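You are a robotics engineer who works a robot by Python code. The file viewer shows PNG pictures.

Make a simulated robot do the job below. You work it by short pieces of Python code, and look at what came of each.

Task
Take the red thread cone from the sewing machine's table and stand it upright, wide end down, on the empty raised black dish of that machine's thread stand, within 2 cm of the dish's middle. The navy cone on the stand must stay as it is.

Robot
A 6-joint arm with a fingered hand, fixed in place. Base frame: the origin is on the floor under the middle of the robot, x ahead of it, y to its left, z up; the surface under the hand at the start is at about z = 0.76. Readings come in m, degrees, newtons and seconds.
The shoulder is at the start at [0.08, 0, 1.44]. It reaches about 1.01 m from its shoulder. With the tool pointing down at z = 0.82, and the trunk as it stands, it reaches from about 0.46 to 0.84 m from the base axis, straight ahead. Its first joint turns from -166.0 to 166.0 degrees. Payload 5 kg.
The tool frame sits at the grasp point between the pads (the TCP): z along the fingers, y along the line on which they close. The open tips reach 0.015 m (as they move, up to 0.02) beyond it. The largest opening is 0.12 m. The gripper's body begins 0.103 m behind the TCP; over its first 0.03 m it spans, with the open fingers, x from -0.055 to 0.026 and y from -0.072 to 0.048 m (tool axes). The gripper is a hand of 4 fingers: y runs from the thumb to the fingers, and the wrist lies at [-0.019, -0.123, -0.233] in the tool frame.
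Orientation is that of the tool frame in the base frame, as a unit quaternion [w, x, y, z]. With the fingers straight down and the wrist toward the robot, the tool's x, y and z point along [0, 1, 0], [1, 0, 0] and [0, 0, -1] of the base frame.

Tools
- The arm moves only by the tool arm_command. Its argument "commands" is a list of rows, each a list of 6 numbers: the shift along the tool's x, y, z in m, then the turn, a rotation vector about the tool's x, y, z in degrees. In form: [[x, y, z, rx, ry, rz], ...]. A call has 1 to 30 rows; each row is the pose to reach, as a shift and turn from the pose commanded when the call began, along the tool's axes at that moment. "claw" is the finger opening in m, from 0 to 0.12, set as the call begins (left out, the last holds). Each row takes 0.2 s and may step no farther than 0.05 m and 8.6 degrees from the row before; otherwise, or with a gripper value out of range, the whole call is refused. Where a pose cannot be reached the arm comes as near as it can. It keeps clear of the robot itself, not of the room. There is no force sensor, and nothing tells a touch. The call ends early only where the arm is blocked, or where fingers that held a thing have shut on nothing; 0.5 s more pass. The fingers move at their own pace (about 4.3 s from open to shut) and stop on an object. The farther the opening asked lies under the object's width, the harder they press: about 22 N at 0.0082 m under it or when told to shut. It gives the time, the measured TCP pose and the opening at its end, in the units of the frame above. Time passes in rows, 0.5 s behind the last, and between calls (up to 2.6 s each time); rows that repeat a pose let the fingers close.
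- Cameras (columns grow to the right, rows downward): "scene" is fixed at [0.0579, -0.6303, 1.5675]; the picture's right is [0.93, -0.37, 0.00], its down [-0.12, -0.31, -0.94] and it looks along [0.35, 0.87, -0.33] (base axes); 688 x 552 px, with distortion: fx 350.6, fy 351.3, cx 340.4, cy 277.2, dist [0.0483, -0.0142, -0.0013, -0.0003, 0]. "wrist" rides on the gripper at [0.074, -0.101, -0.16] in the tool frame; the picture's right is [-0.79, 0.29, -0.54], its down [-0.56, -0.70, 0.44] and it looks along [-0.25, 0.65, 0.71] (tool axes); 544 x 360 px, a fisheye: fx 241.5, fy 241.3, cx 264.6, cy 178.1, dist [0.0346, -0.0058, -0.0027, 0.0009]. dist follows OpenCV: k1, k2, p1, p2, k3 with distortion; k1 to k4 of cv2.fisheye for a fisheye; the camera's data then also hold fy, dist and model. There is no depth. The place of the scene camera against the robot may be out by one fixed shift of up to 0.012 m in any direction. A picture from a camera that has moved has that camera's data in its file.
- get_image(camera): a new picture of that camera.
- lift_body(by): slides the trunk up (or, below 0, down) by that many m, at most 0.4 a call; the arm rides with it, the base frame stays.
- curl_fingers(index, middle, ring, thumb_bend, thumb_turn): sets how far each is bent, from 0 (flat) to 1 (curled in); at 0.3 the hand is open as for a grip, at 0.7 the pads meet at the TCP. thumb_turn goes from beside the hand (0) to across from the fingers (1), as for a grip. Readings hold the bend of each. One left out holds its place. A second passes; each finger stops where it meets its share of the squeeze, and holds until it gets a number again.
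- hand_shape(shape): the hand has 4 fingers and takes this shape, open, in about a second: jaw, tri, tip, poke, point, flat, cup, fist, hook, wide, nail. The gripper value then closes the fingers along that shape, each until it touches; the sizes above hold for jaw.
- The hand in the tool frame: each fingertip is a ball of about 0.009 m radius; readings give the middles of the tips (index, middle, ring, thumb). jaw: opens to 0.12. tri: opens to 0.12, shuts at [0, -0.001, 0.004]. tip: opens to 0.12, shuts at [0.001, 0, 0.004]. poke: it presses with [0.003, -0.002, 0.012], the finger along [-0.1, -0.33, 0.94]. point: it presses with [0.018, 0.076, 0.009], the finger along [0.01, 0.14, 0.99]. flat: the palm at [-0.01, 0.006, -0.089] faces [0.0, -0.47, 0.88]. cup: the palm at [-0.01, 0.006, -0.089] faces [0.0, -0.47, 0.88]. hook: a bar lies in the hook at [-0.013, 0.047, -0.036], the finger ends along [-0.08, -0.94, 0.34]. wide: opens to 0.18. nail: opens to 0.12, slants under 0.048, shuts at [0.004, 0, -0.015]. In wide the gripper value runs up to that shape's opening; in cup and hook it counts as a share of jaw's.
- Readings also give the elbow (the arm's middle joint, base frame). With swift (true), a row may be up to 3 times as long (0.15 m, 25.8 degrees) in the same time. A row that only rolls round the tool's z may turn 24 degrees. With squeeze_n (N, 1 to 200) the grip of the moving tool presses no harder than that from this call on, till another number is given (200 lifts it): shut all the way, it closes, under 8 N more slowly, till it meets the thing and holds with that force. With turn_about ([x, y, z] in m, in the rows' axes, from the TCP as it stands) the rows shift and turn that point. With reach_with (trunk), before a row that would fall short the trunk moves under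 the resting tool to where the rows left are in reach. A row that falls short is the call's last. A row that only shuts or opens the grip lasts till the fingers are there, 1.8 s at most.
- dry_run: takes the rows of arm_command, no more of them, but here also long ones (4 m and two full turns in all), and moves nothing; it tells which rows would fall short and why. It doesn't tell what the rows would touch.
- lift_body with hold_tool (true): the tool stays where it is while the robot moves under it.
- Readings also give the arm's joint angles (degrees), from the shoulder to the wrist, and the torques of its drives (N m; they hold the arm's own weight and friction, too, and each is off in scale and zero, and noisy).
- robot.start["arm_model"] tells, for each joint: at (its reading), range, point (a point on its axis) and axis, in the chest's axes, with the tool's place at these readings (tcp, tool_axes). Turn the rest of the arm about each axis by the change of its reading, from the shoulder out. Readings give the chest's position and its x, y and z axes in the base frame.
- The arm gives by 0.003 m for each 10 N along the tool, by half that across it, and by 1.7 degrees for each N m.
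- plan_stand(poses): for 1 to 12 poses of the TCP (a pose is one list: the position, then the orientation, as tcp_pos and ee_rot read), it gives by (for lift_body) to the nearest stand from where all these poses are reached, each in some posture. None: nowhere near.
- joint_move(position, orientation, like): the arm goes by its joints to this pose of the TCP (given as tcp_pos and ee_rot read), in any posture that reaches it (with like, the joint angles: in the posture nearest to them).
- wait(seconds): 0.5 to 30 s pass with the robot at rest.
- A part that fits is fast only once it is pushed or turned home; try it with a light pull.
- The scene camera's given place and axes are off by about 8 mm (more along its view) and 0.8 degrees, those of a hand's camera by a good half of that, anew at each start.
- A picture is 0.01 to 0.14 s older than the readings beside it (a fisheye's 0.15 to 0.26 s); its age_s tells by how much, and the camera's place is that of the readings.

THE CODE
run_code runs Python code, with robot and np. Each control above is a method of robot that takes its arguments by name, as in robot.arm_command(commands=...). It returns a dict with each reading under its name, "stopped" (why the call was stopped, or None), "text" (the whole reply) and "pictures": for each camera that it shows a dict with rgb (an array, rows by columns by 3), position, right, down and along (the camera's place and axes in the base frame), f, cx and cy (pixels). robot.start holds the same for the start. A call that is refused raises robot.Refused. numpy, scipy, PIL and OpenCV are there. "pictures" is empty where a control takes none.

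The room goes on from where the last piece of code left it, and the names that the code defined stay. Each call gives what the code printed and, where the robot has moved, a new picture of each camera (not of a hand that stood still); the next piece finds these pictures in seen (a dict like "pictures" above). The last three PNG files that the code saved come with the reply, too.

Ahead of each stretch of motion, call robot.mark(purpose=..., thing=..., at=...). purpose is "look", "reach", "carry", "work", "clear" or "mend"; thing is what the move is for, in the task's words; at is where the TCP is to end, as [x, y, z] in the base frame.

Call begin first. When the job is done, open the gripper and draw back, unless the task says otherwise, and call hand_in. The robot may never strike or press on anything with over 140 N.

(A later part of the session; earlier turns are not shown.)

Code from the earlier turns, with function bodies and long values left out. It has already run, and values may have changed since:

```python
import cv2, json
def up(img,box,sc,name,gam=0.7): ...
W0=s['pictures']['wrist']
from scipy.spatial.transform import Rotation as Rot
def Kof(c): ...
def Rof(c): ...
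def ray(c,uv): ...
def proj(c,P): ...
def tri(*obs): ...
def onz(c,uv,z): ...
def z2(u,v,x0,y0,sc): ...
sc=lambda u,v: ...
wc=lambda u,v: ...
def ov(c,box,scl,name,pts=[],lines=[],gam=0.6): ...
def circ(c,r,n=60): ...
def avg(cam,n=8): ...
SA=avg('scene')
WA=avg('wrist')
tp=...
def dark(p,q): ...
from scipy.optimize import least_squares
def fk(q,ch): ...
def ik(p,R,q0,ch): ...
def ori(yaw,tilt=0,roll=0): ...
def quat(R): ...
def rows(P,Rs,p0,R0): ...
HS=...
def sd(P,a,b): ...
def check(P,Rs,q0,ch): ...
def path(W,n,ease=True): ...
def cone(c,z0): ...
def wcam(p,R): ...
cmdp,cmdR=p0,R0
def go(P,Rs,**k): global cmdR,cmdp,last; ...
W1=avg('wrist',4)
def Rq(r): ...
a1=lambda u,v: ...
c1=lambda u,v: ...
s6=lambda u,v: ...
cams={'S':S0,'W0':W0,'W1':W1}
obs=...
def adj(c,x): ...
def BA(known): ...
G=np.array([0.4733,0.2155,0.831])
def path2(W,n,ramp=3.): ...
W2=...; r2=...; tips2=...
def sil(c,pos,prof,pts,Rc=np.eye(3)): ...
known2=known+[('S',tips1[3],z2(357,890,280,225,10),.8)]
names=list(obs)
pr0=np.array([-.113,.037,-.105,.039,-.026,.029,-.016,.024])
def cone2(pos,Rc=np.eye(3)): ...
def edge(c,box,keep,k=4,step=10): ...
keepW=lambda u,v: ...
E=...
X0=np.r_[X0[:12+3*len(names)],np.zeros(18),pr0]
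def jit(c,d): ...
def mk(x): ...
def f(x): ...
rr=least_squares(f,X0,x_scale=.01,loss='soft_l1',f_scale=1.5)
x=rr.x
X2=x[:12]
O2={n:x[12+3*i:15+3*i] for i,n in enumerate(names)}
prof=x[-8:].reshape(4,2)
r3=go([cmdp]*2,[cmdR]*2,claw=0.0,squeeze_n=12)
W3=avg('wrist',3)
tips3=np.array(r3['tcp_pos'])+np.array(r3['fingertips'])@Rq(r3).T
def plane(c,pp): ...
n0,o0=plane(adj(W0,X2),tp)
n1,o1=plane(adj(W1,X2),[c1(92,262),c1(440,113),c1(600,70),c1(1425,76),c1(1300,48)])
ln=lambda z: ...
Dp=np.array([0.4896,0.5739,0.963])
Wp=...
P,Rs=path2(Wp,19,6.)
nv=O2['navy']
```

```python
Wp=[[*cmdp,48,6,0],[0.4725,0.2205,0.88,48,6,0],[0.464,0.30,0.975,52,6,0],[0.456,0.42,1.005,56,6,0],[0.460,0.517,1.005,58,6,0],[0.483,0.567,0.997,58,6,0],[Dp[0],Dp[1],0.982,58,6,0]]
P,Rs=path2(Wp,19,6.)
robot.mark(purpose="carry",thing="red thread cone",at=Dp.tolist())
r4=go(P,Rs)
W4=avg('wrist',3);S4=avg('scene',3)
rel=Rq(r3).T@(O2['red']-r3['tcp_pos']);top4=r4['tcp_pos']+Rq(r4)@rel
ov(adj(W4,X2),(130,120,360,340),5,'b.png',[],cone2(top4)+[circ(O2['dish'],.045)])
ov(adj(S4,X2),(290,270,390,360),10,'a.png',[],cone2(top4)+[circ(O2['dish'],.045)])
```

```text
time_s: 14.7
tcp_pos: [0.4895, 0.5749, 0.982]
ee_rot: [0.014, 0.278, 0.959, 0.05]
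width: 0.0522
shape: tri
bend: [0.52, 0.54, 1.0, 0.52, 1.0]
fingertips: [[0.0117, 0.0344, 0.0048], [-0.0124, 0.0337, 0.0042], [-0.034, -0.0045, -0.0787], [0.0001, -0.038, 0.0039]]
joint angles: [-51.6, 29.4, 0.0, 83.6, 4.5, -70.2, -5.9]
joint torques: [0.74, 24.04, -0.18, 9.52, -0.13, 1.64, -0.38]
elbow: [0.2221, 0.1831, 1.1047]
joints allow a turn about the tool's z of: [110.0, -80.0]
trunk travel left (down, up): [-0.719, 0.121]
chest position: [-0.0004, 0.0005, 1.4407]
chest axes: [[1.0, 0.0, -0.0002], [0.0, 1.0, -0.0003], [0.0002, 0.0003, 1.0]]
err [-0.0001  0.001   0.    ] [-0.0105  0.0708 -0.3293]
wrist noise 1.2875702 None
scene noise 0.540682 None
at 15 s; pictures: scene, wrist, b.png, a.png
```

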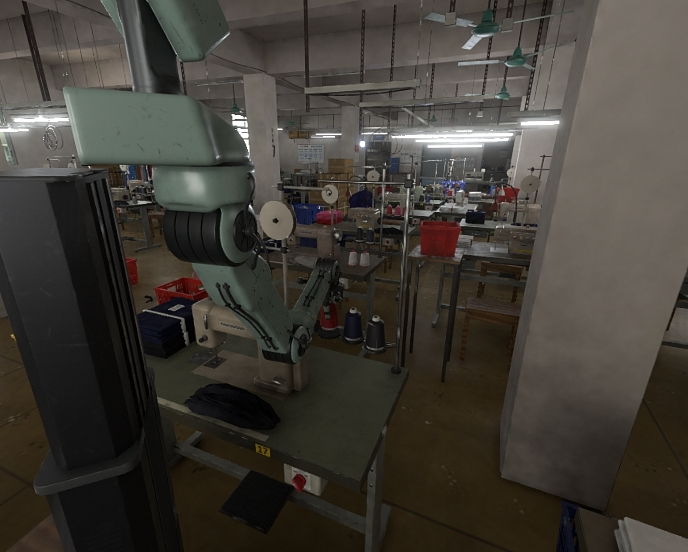

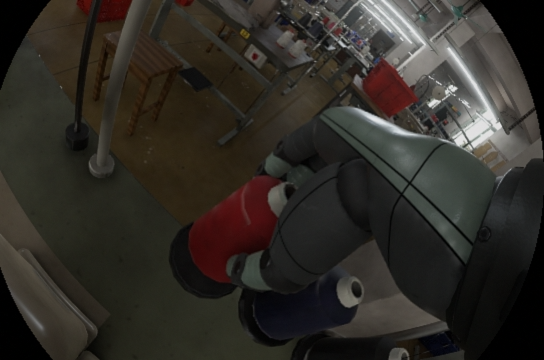

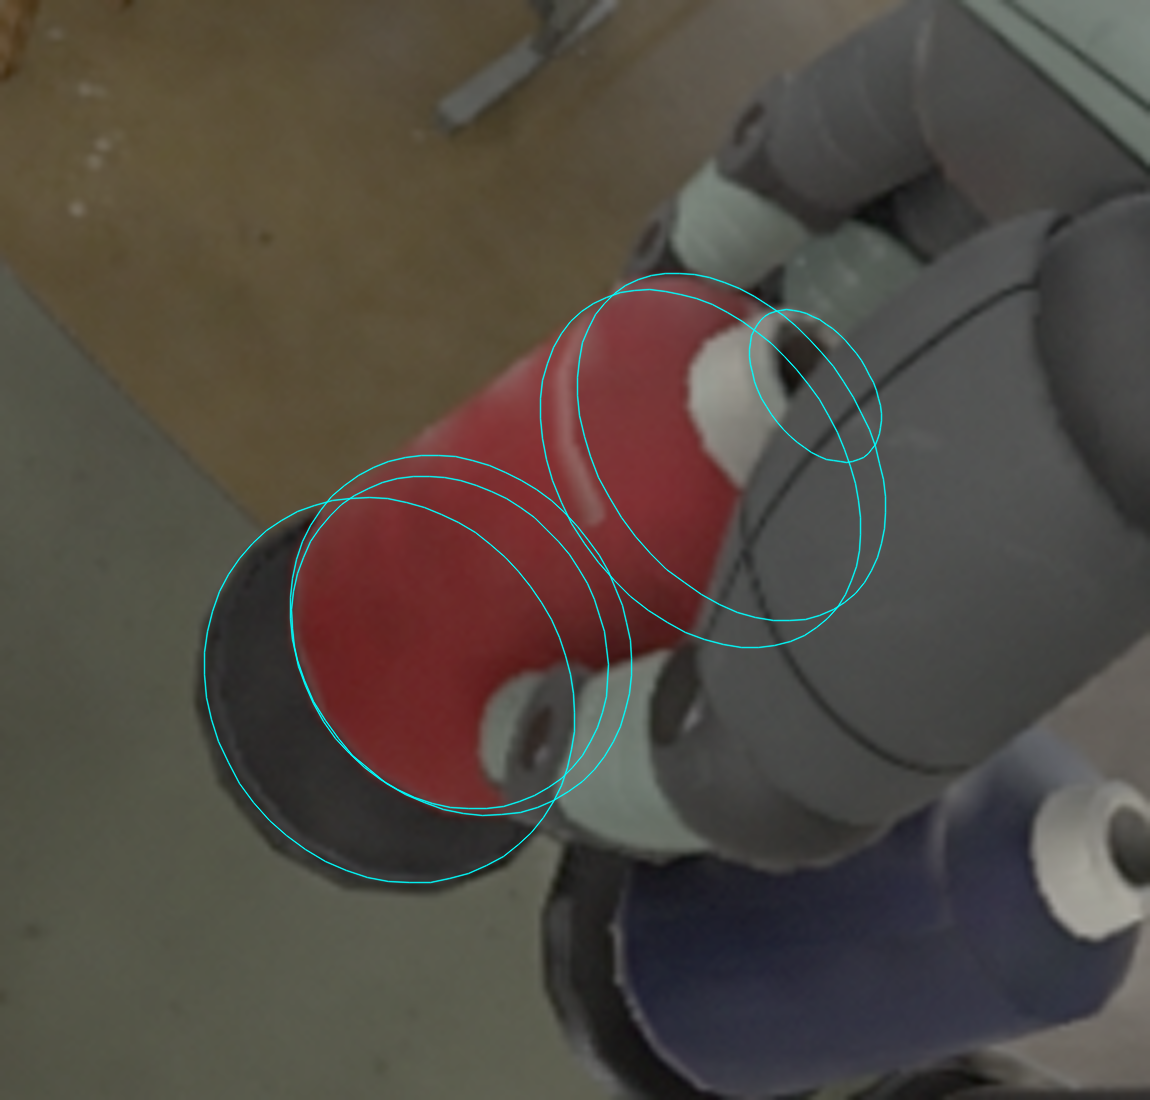

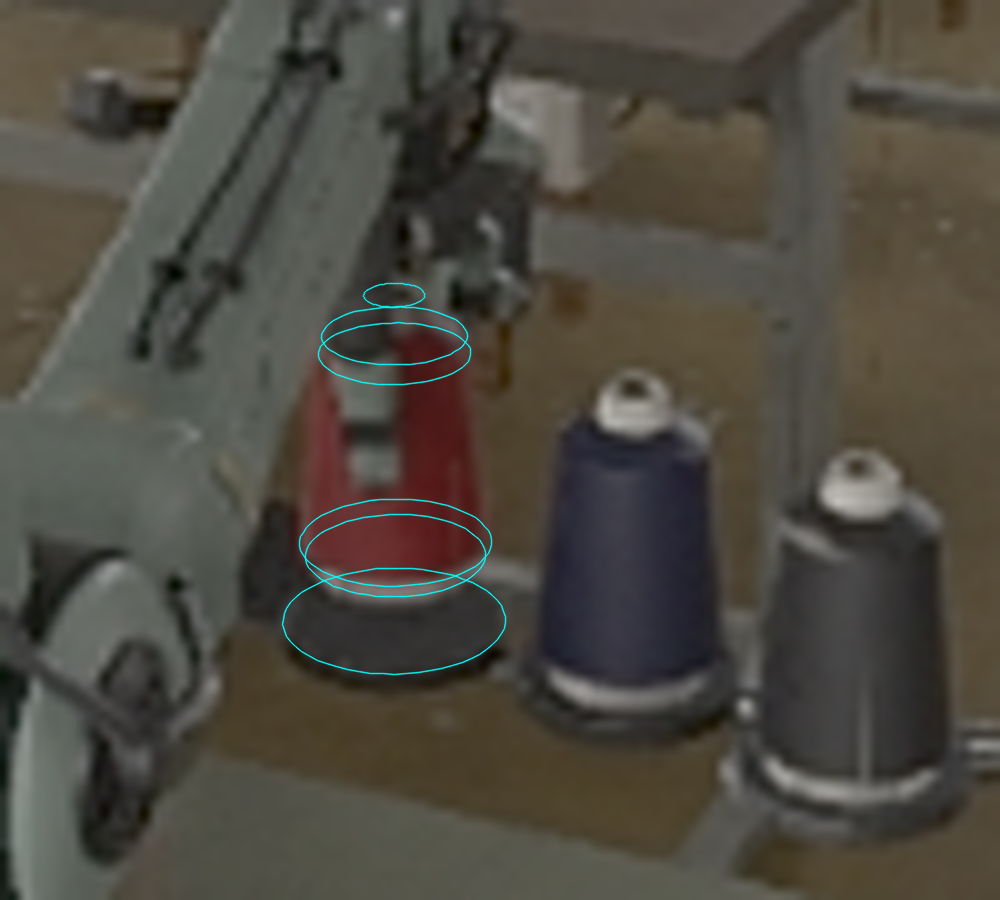

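```python
Dq=np.array([0.4888,0.5722,0.9605])
robot.mark(purpose="carry",thing="red thread cone",at=Dq.tolist())
P=[cmdp+(Dq-cmdp)*t for t in (.3,.6,.82,.94,1)]
r5=go(P,[cmdR]*5)
W5=avg('wrist',3);S5=avg('scene',3)
top5=r5['tcp_pos']+Rq(r5)@rel;print(top5)
ov(adj(W5,X2),(130,120,360,340),5,'b.png',[],cone2(top5)+[circ(O2['dish'],.045)])
ov(adj(S5,X2),(290,270,390,360),10,'a.png')
```

```text
time_s: 15.9
tcp_pos: [0.4884, 0.5718, 0.96]
ee_rot: [0.014, 0.274, 0.96, 0.051]
width: 0.0522
shape: tri
bend: [0.52, 0.54, 1.0, 0.52, 1.0]
fingertips: [[0.0117, 0.0344, 0.0048], [-0.0124, 0.0337, 0.0042], [-0.034, -0.0045, -0.0787], [0.0001, -0.038, 0.0039]]
joint angles: [-51.5, 28.3, 0.0, 81.7, 5.1, -67.2, -6.8]
joint torques: [1.27, 22.48, -0.41, 9.77, 0.07, 1.41, -0.53]
elbow: [0.2216, 0.1788, 1.101]
joints allow a turn about the tool's z of: [110.0, -80.0]
trunk travel left (down, up): [-0.719, 0.121]
chest position: [-0.0005, 0.0004, 1.4407]
chest axes: [[1.0, 0.0, -0.0001], [0.0, 1.0, -0.0003], [0.0001, 0.0003, 1.0]]
err [-0.0004 -0.0004 -0.0005] [0.0871 0.0179 0.144 ]
wrist noise 1.1854689 None
scene noise 0.5406357 None
[0.4901 0.573  1.0054]
at 16 s; pictures: scene, wrist, b.png, a.png
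```

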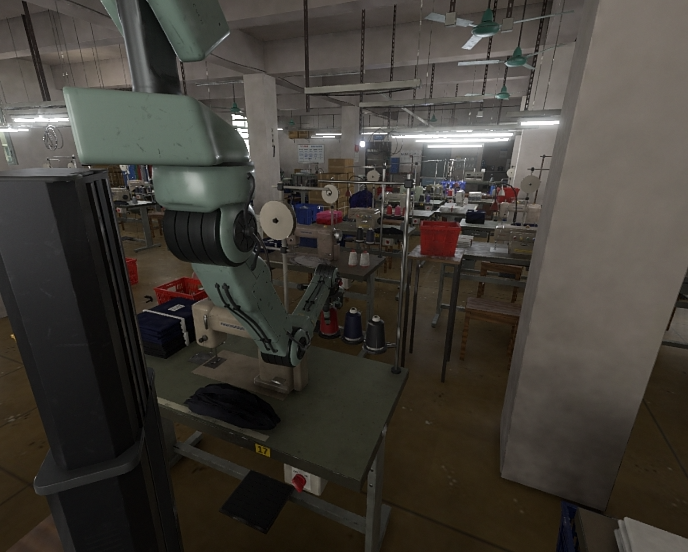

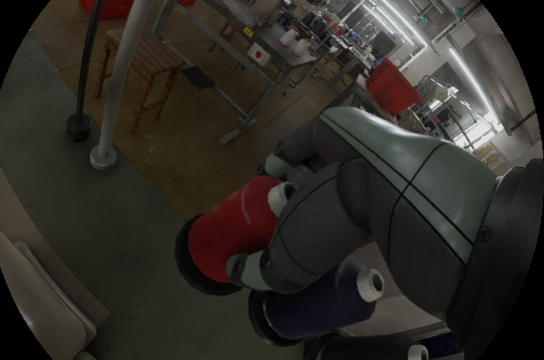

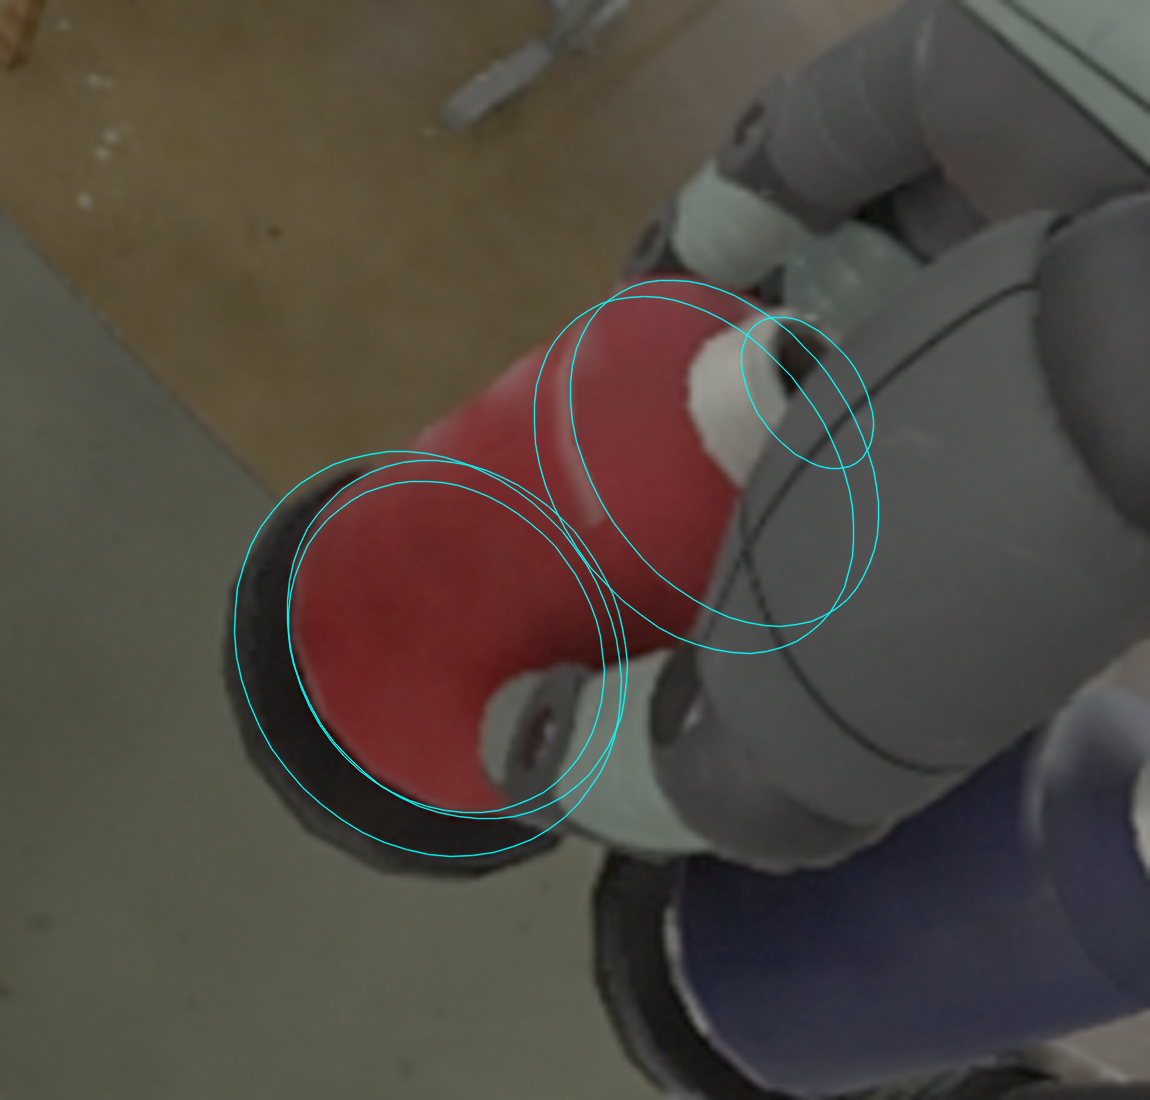

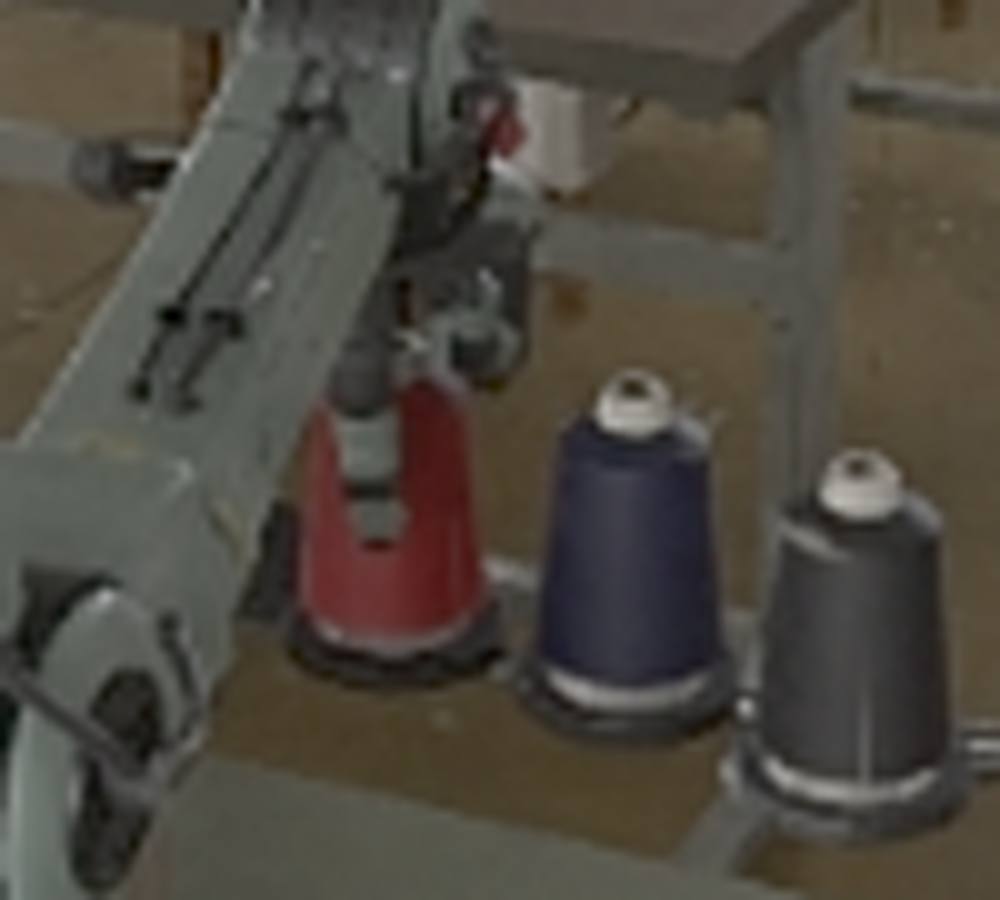

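```python
robot.mark(purpose="clear",thing="red thread cone",at=Dq.tolist())
r6=go([cmdp],[cmdR],claw=0.10)
HS[:5]=[[.011,.06,.004,.011],[-.012,.06,0.004,.011],[0,-.06,0.003,.012],[.01,.066,-.03,.015],[-.036,.012,-.037,.015]]
P,Rs=path2([[*cmdp,58,6,0],[0.4868,0.568,1.005,58,6,0],[0.477,0.545,1.048,58,8,0],[0.457,0.48,1.075,57,9,0],[0.44,0.41,1.085,55,9,0]],10,2.5)
check(P,Rs,np.array(last['joint angles']),last['chest position'])
rt=np.array([.49,.573,1.007])
for p,R in zip(P,Rs):
    H=p+HS[:,:3]@R.T
    def dc(t):
        rr=np.linalg.norm(H[:,:2]-t[:2],axis=1)
        return round(min((np.hypot(np.maximum(rr-r,0),np.maximum(H[:,2]-t[2]+h,0))-HS[:,3]).min() for r,h in((.014,0),(.031,.018))),3)
    print(p.round(3),'red',dc(rt),'navy',dc(nv))
print(robot.dry_run(commands=rows(P,Rs,cmdp,cmdR))['text'])
```

```text
time_s: 17.7
tcp_pos: [0.4883, 0.5718, 0.9598]
ee_rot: [0.014, 0.274, 0.96, 0.051]
width: 0.1011
shape: tri
bend: [0.37, 0.37, 0.95, 0.36, 0.98]
fingertips: [[0.0117, 0.0583, 0.005], [-0.0107, 0.0588, 0.0048], [-0.0326, -0.0079, -0.0653], [0.0003, -0.0607, 0.0049]]
joint angles: [-51.5, 28.3, 0.0, 81.7, 5.1, -67.2, -6.8]
joint torques: [1.29, 22.33, -0.59, 9.47, 0.0, 1.46, -0.44]
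elbow: [0.2216, 0.1788, 1.101]
joints allow a turn about the tool's z of: [110.0, -80.0]
trunk travel left (down, up): [-0.719, 0.121]
chest position: [-0.0006, 0.0003, 1.4407]
chest axes: [[1.0, 0.0, 0.0], [0.0, 1.0, -0.0002], [0.0, 0.0002, 1.0]]
err [-0.0005 -0.0004 -0.0007] [0.0871 0.0179 0.144 ]
[0.489 0.572 0.972] [-51.  29.  83.   5. -69.  -7.]  elb [0.22 0.18 1.1 ] thr [0.052]
[0.488 0.57  0.995] [-51.  29.  86.   5. -72.  -6.]  elb [0.22 0.18 1.1 ] thr [0.037]
[0.484 0.562 1.023] [-51.  29.  91.   5. -77.  -6.]  elb [0.23 0.18 1.1 ] thr [0.026]
[0.478 0.547 1.046] [-51.  28.  97.   5. -80.  -6.]  elb [0.22 0.17 1.1 ] thr [0.037]
[0.47  0.526 1.06 ] [-50.  26. 103.   6. -83.  -6.]  elb [0.22 0.16 1.09] thr [0.054]
[0.462 0.498 1.07 ] [-49.  23. 109.   6. -87.  -7.]  elb [0.21 0.15 1.08] thr [0.064]
[0.455 0.471 1.077] [-47.  21. 114.   7. -90.  -7.]  elb [0.2  0.13 1.07] thr [0.071]
[0.448 0.444 1.082] [-46.  19. 119.   8. -92.  -7.]  elb [0.2  0.12 1.07] thr [0.086]
[0.442 0.421 1.084] [-44.  17. 123.   8. -94.  -7.]  elb [0.19 0.11 1.06] thr [0.096]
[0.44  0.41  1.085] [-43.  16. 125.   8. -95.  -7.]  elb [0.19 0.1  1.06] thr [0.103]
[0.489 0.572 0.972] red 0.007 navy 0.028
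[0.488 0.57  0.995] red 0.016 navy 0.042
[0.484 0.562 1.023] red 0.029 navy 0.058
[0.478 0.547 1.046] red 0.036 navy 0.075
[0.47  0.526 1.06 ] red 0.047 navy 0.08
[0.462 0.498 1.07 ] red 0.058 navy 0.077
[0.455 0.471 1.077] red 0.071 navy 0.08
[0.448 0.444 1.082] red 0.09 navy 0.088
[0.442 0.421 1.084] red 0.108 navy 0.098
[0.44  0.41  1.085] red 0.117 navy 0.103
every row is in reach
fingertips at the last pose, as now bent (base frame): [[0.464, 0.465, 1.089], [0.483, 0.452, 1.089], [0.457, 0.377, 1.148], [0.406, 0.362, 1.071]]
at 18 s; pictures: scene, wrist
```

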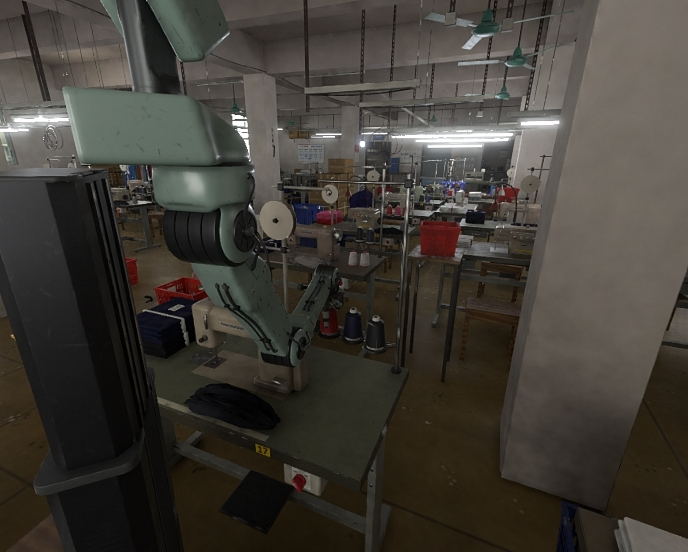

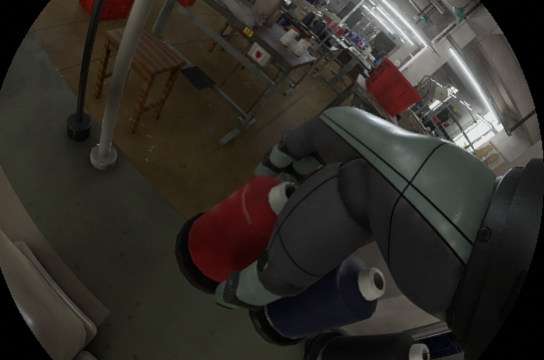

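```python
robot.mark(purpose="clear",thing="red thread cone",at=P[-1].tolist())
r7=go(P,Rs,claw=0.12)
W7=avg('wrist',3);S7=avg('scene',3)
ov(adj(W7,X2),(150,140,310,290),7,'b.png',[[O2['dish']+[0,0,.12],O2['navy']]],[circ(O2['dish'],.045)])
ov(adj(S7,X2),(290,270,390,360),10,'a.png',[[O2['dish']+[0,0,.12],O2['navy']]])
```

```text
time_s: 20.1
tcp_pos: [0.4402, 0.4098, 1.0841]
ee_rot: [0.025, 0.298, 0.951, 0.074]
width: 0.1137
shape: tri
bend: [0.31, 0.3, 0.95, 0.33, 0.97]
fingertips: [[0.0107, 0.0675, 0.0036], [-0.0105, 0.0693, 0.0051], [-0.0326, -0.0079, -0.0653], [0.0003, -0.07, 0.0018]]
joint angles: [-43.3, 15.7, 0.0, 124.9, 8.5, -95.1, -7.7]
joint torques: [0.99, 16.34, -0.77, 6.93, -0.11, 1.43, -0.5]
elbow: [0.1872, 0.1001, 1.0566]
joints allow a turn about the tool's z of: [70.0, -60.0]
trunk travel left (down, up): [-0.719, 0.121]
chest position: [-0.0007, 0.0001, 1.4407]
chest axes: [[1.0, 0.0, 0.0], [0.0, 1.0, -0.0001], [0.0, 0.0001, 1.0]]
err [ 0.0002 -0.0002 -0.0009] [-0.1453 -0.1395  0.1872]
wrist noise 3.1889365 None
scene noise 0.56095487 None
at 21 s; pictures: scene, wrist, b.png, a.png
```

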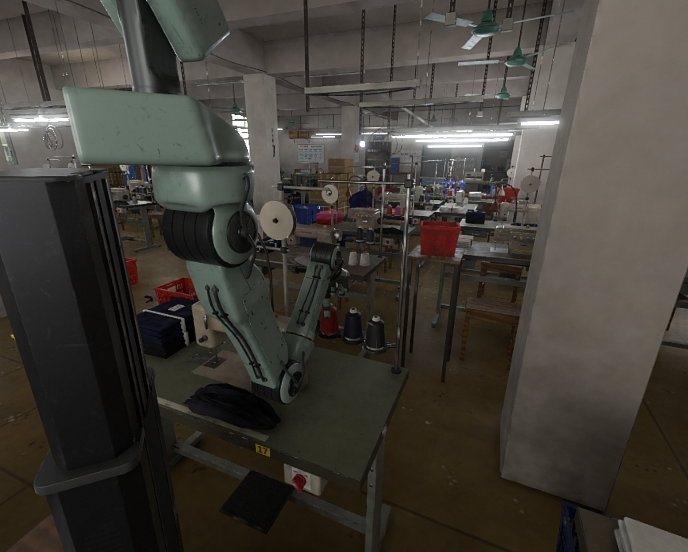

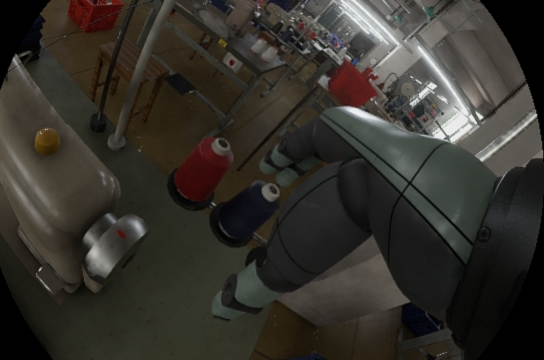

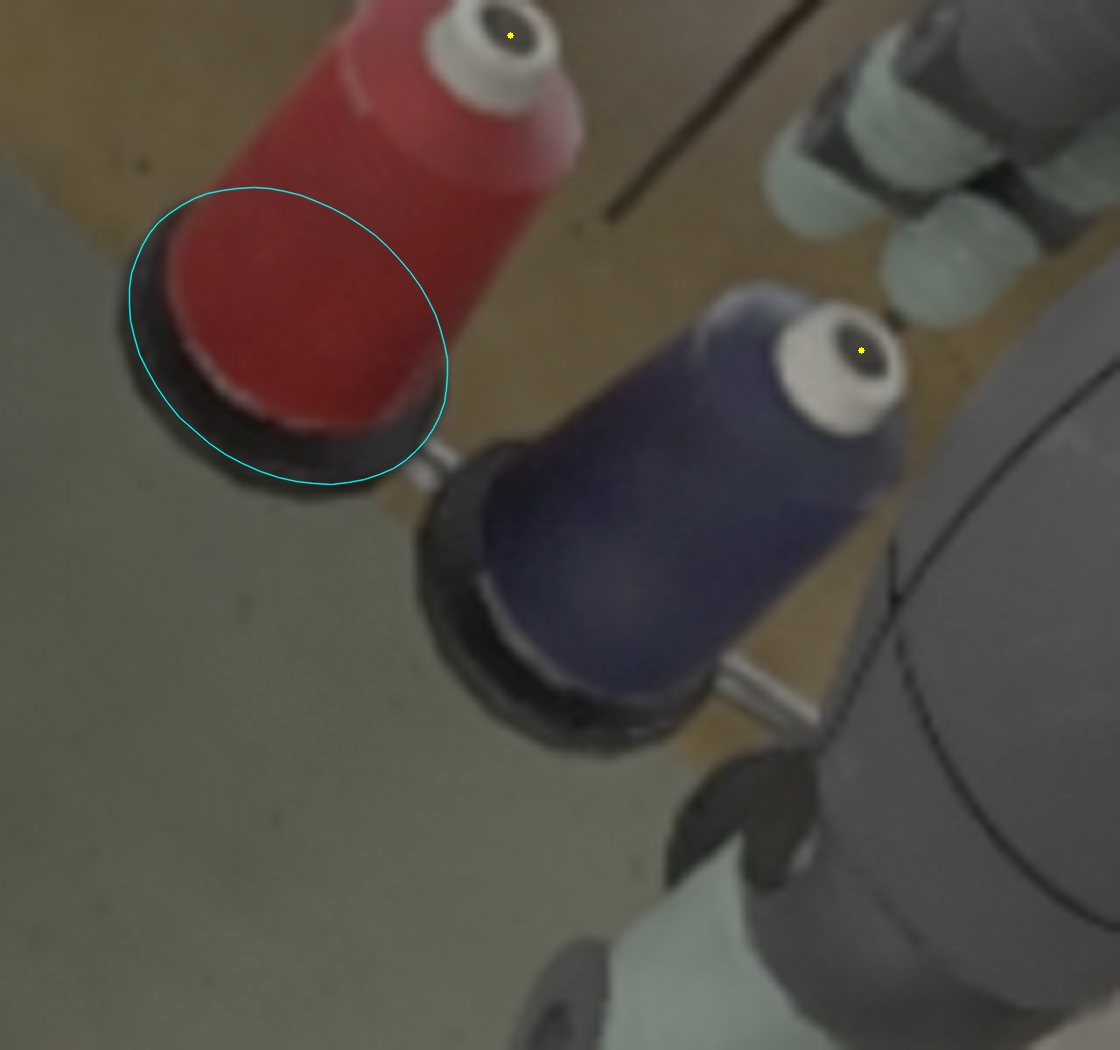

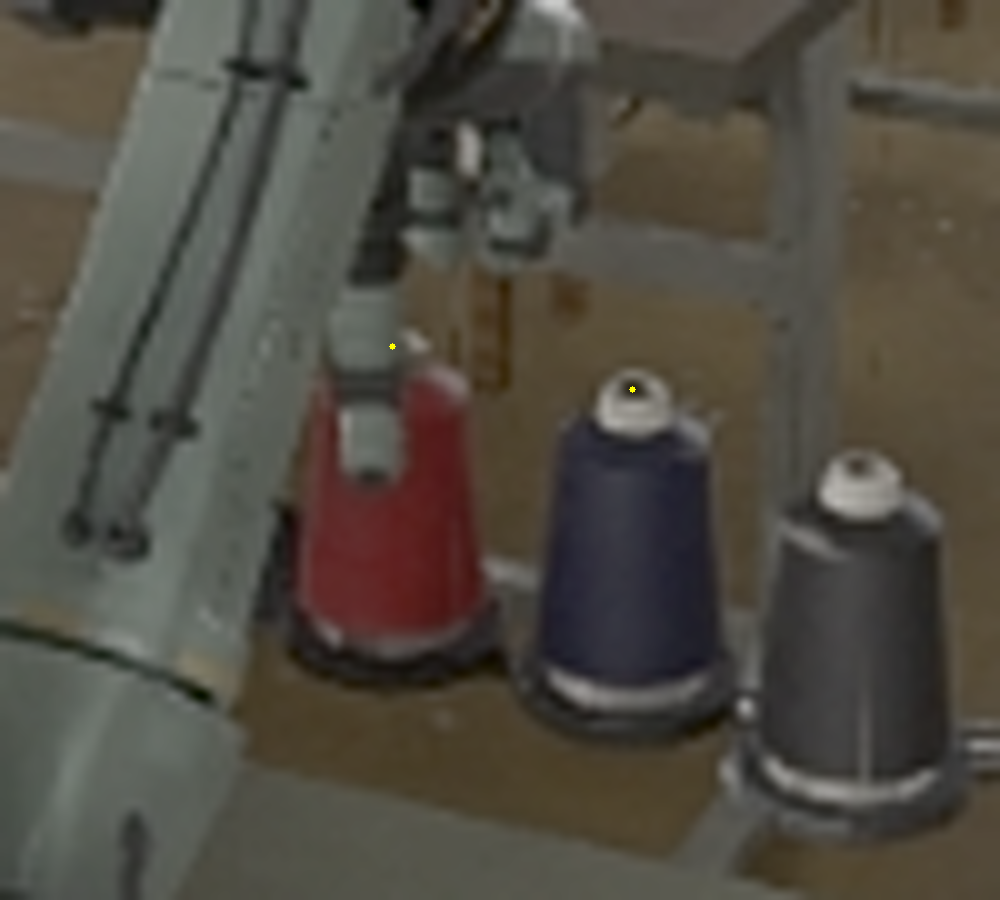

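Request:
hand_in()

```text
Handed in.
```

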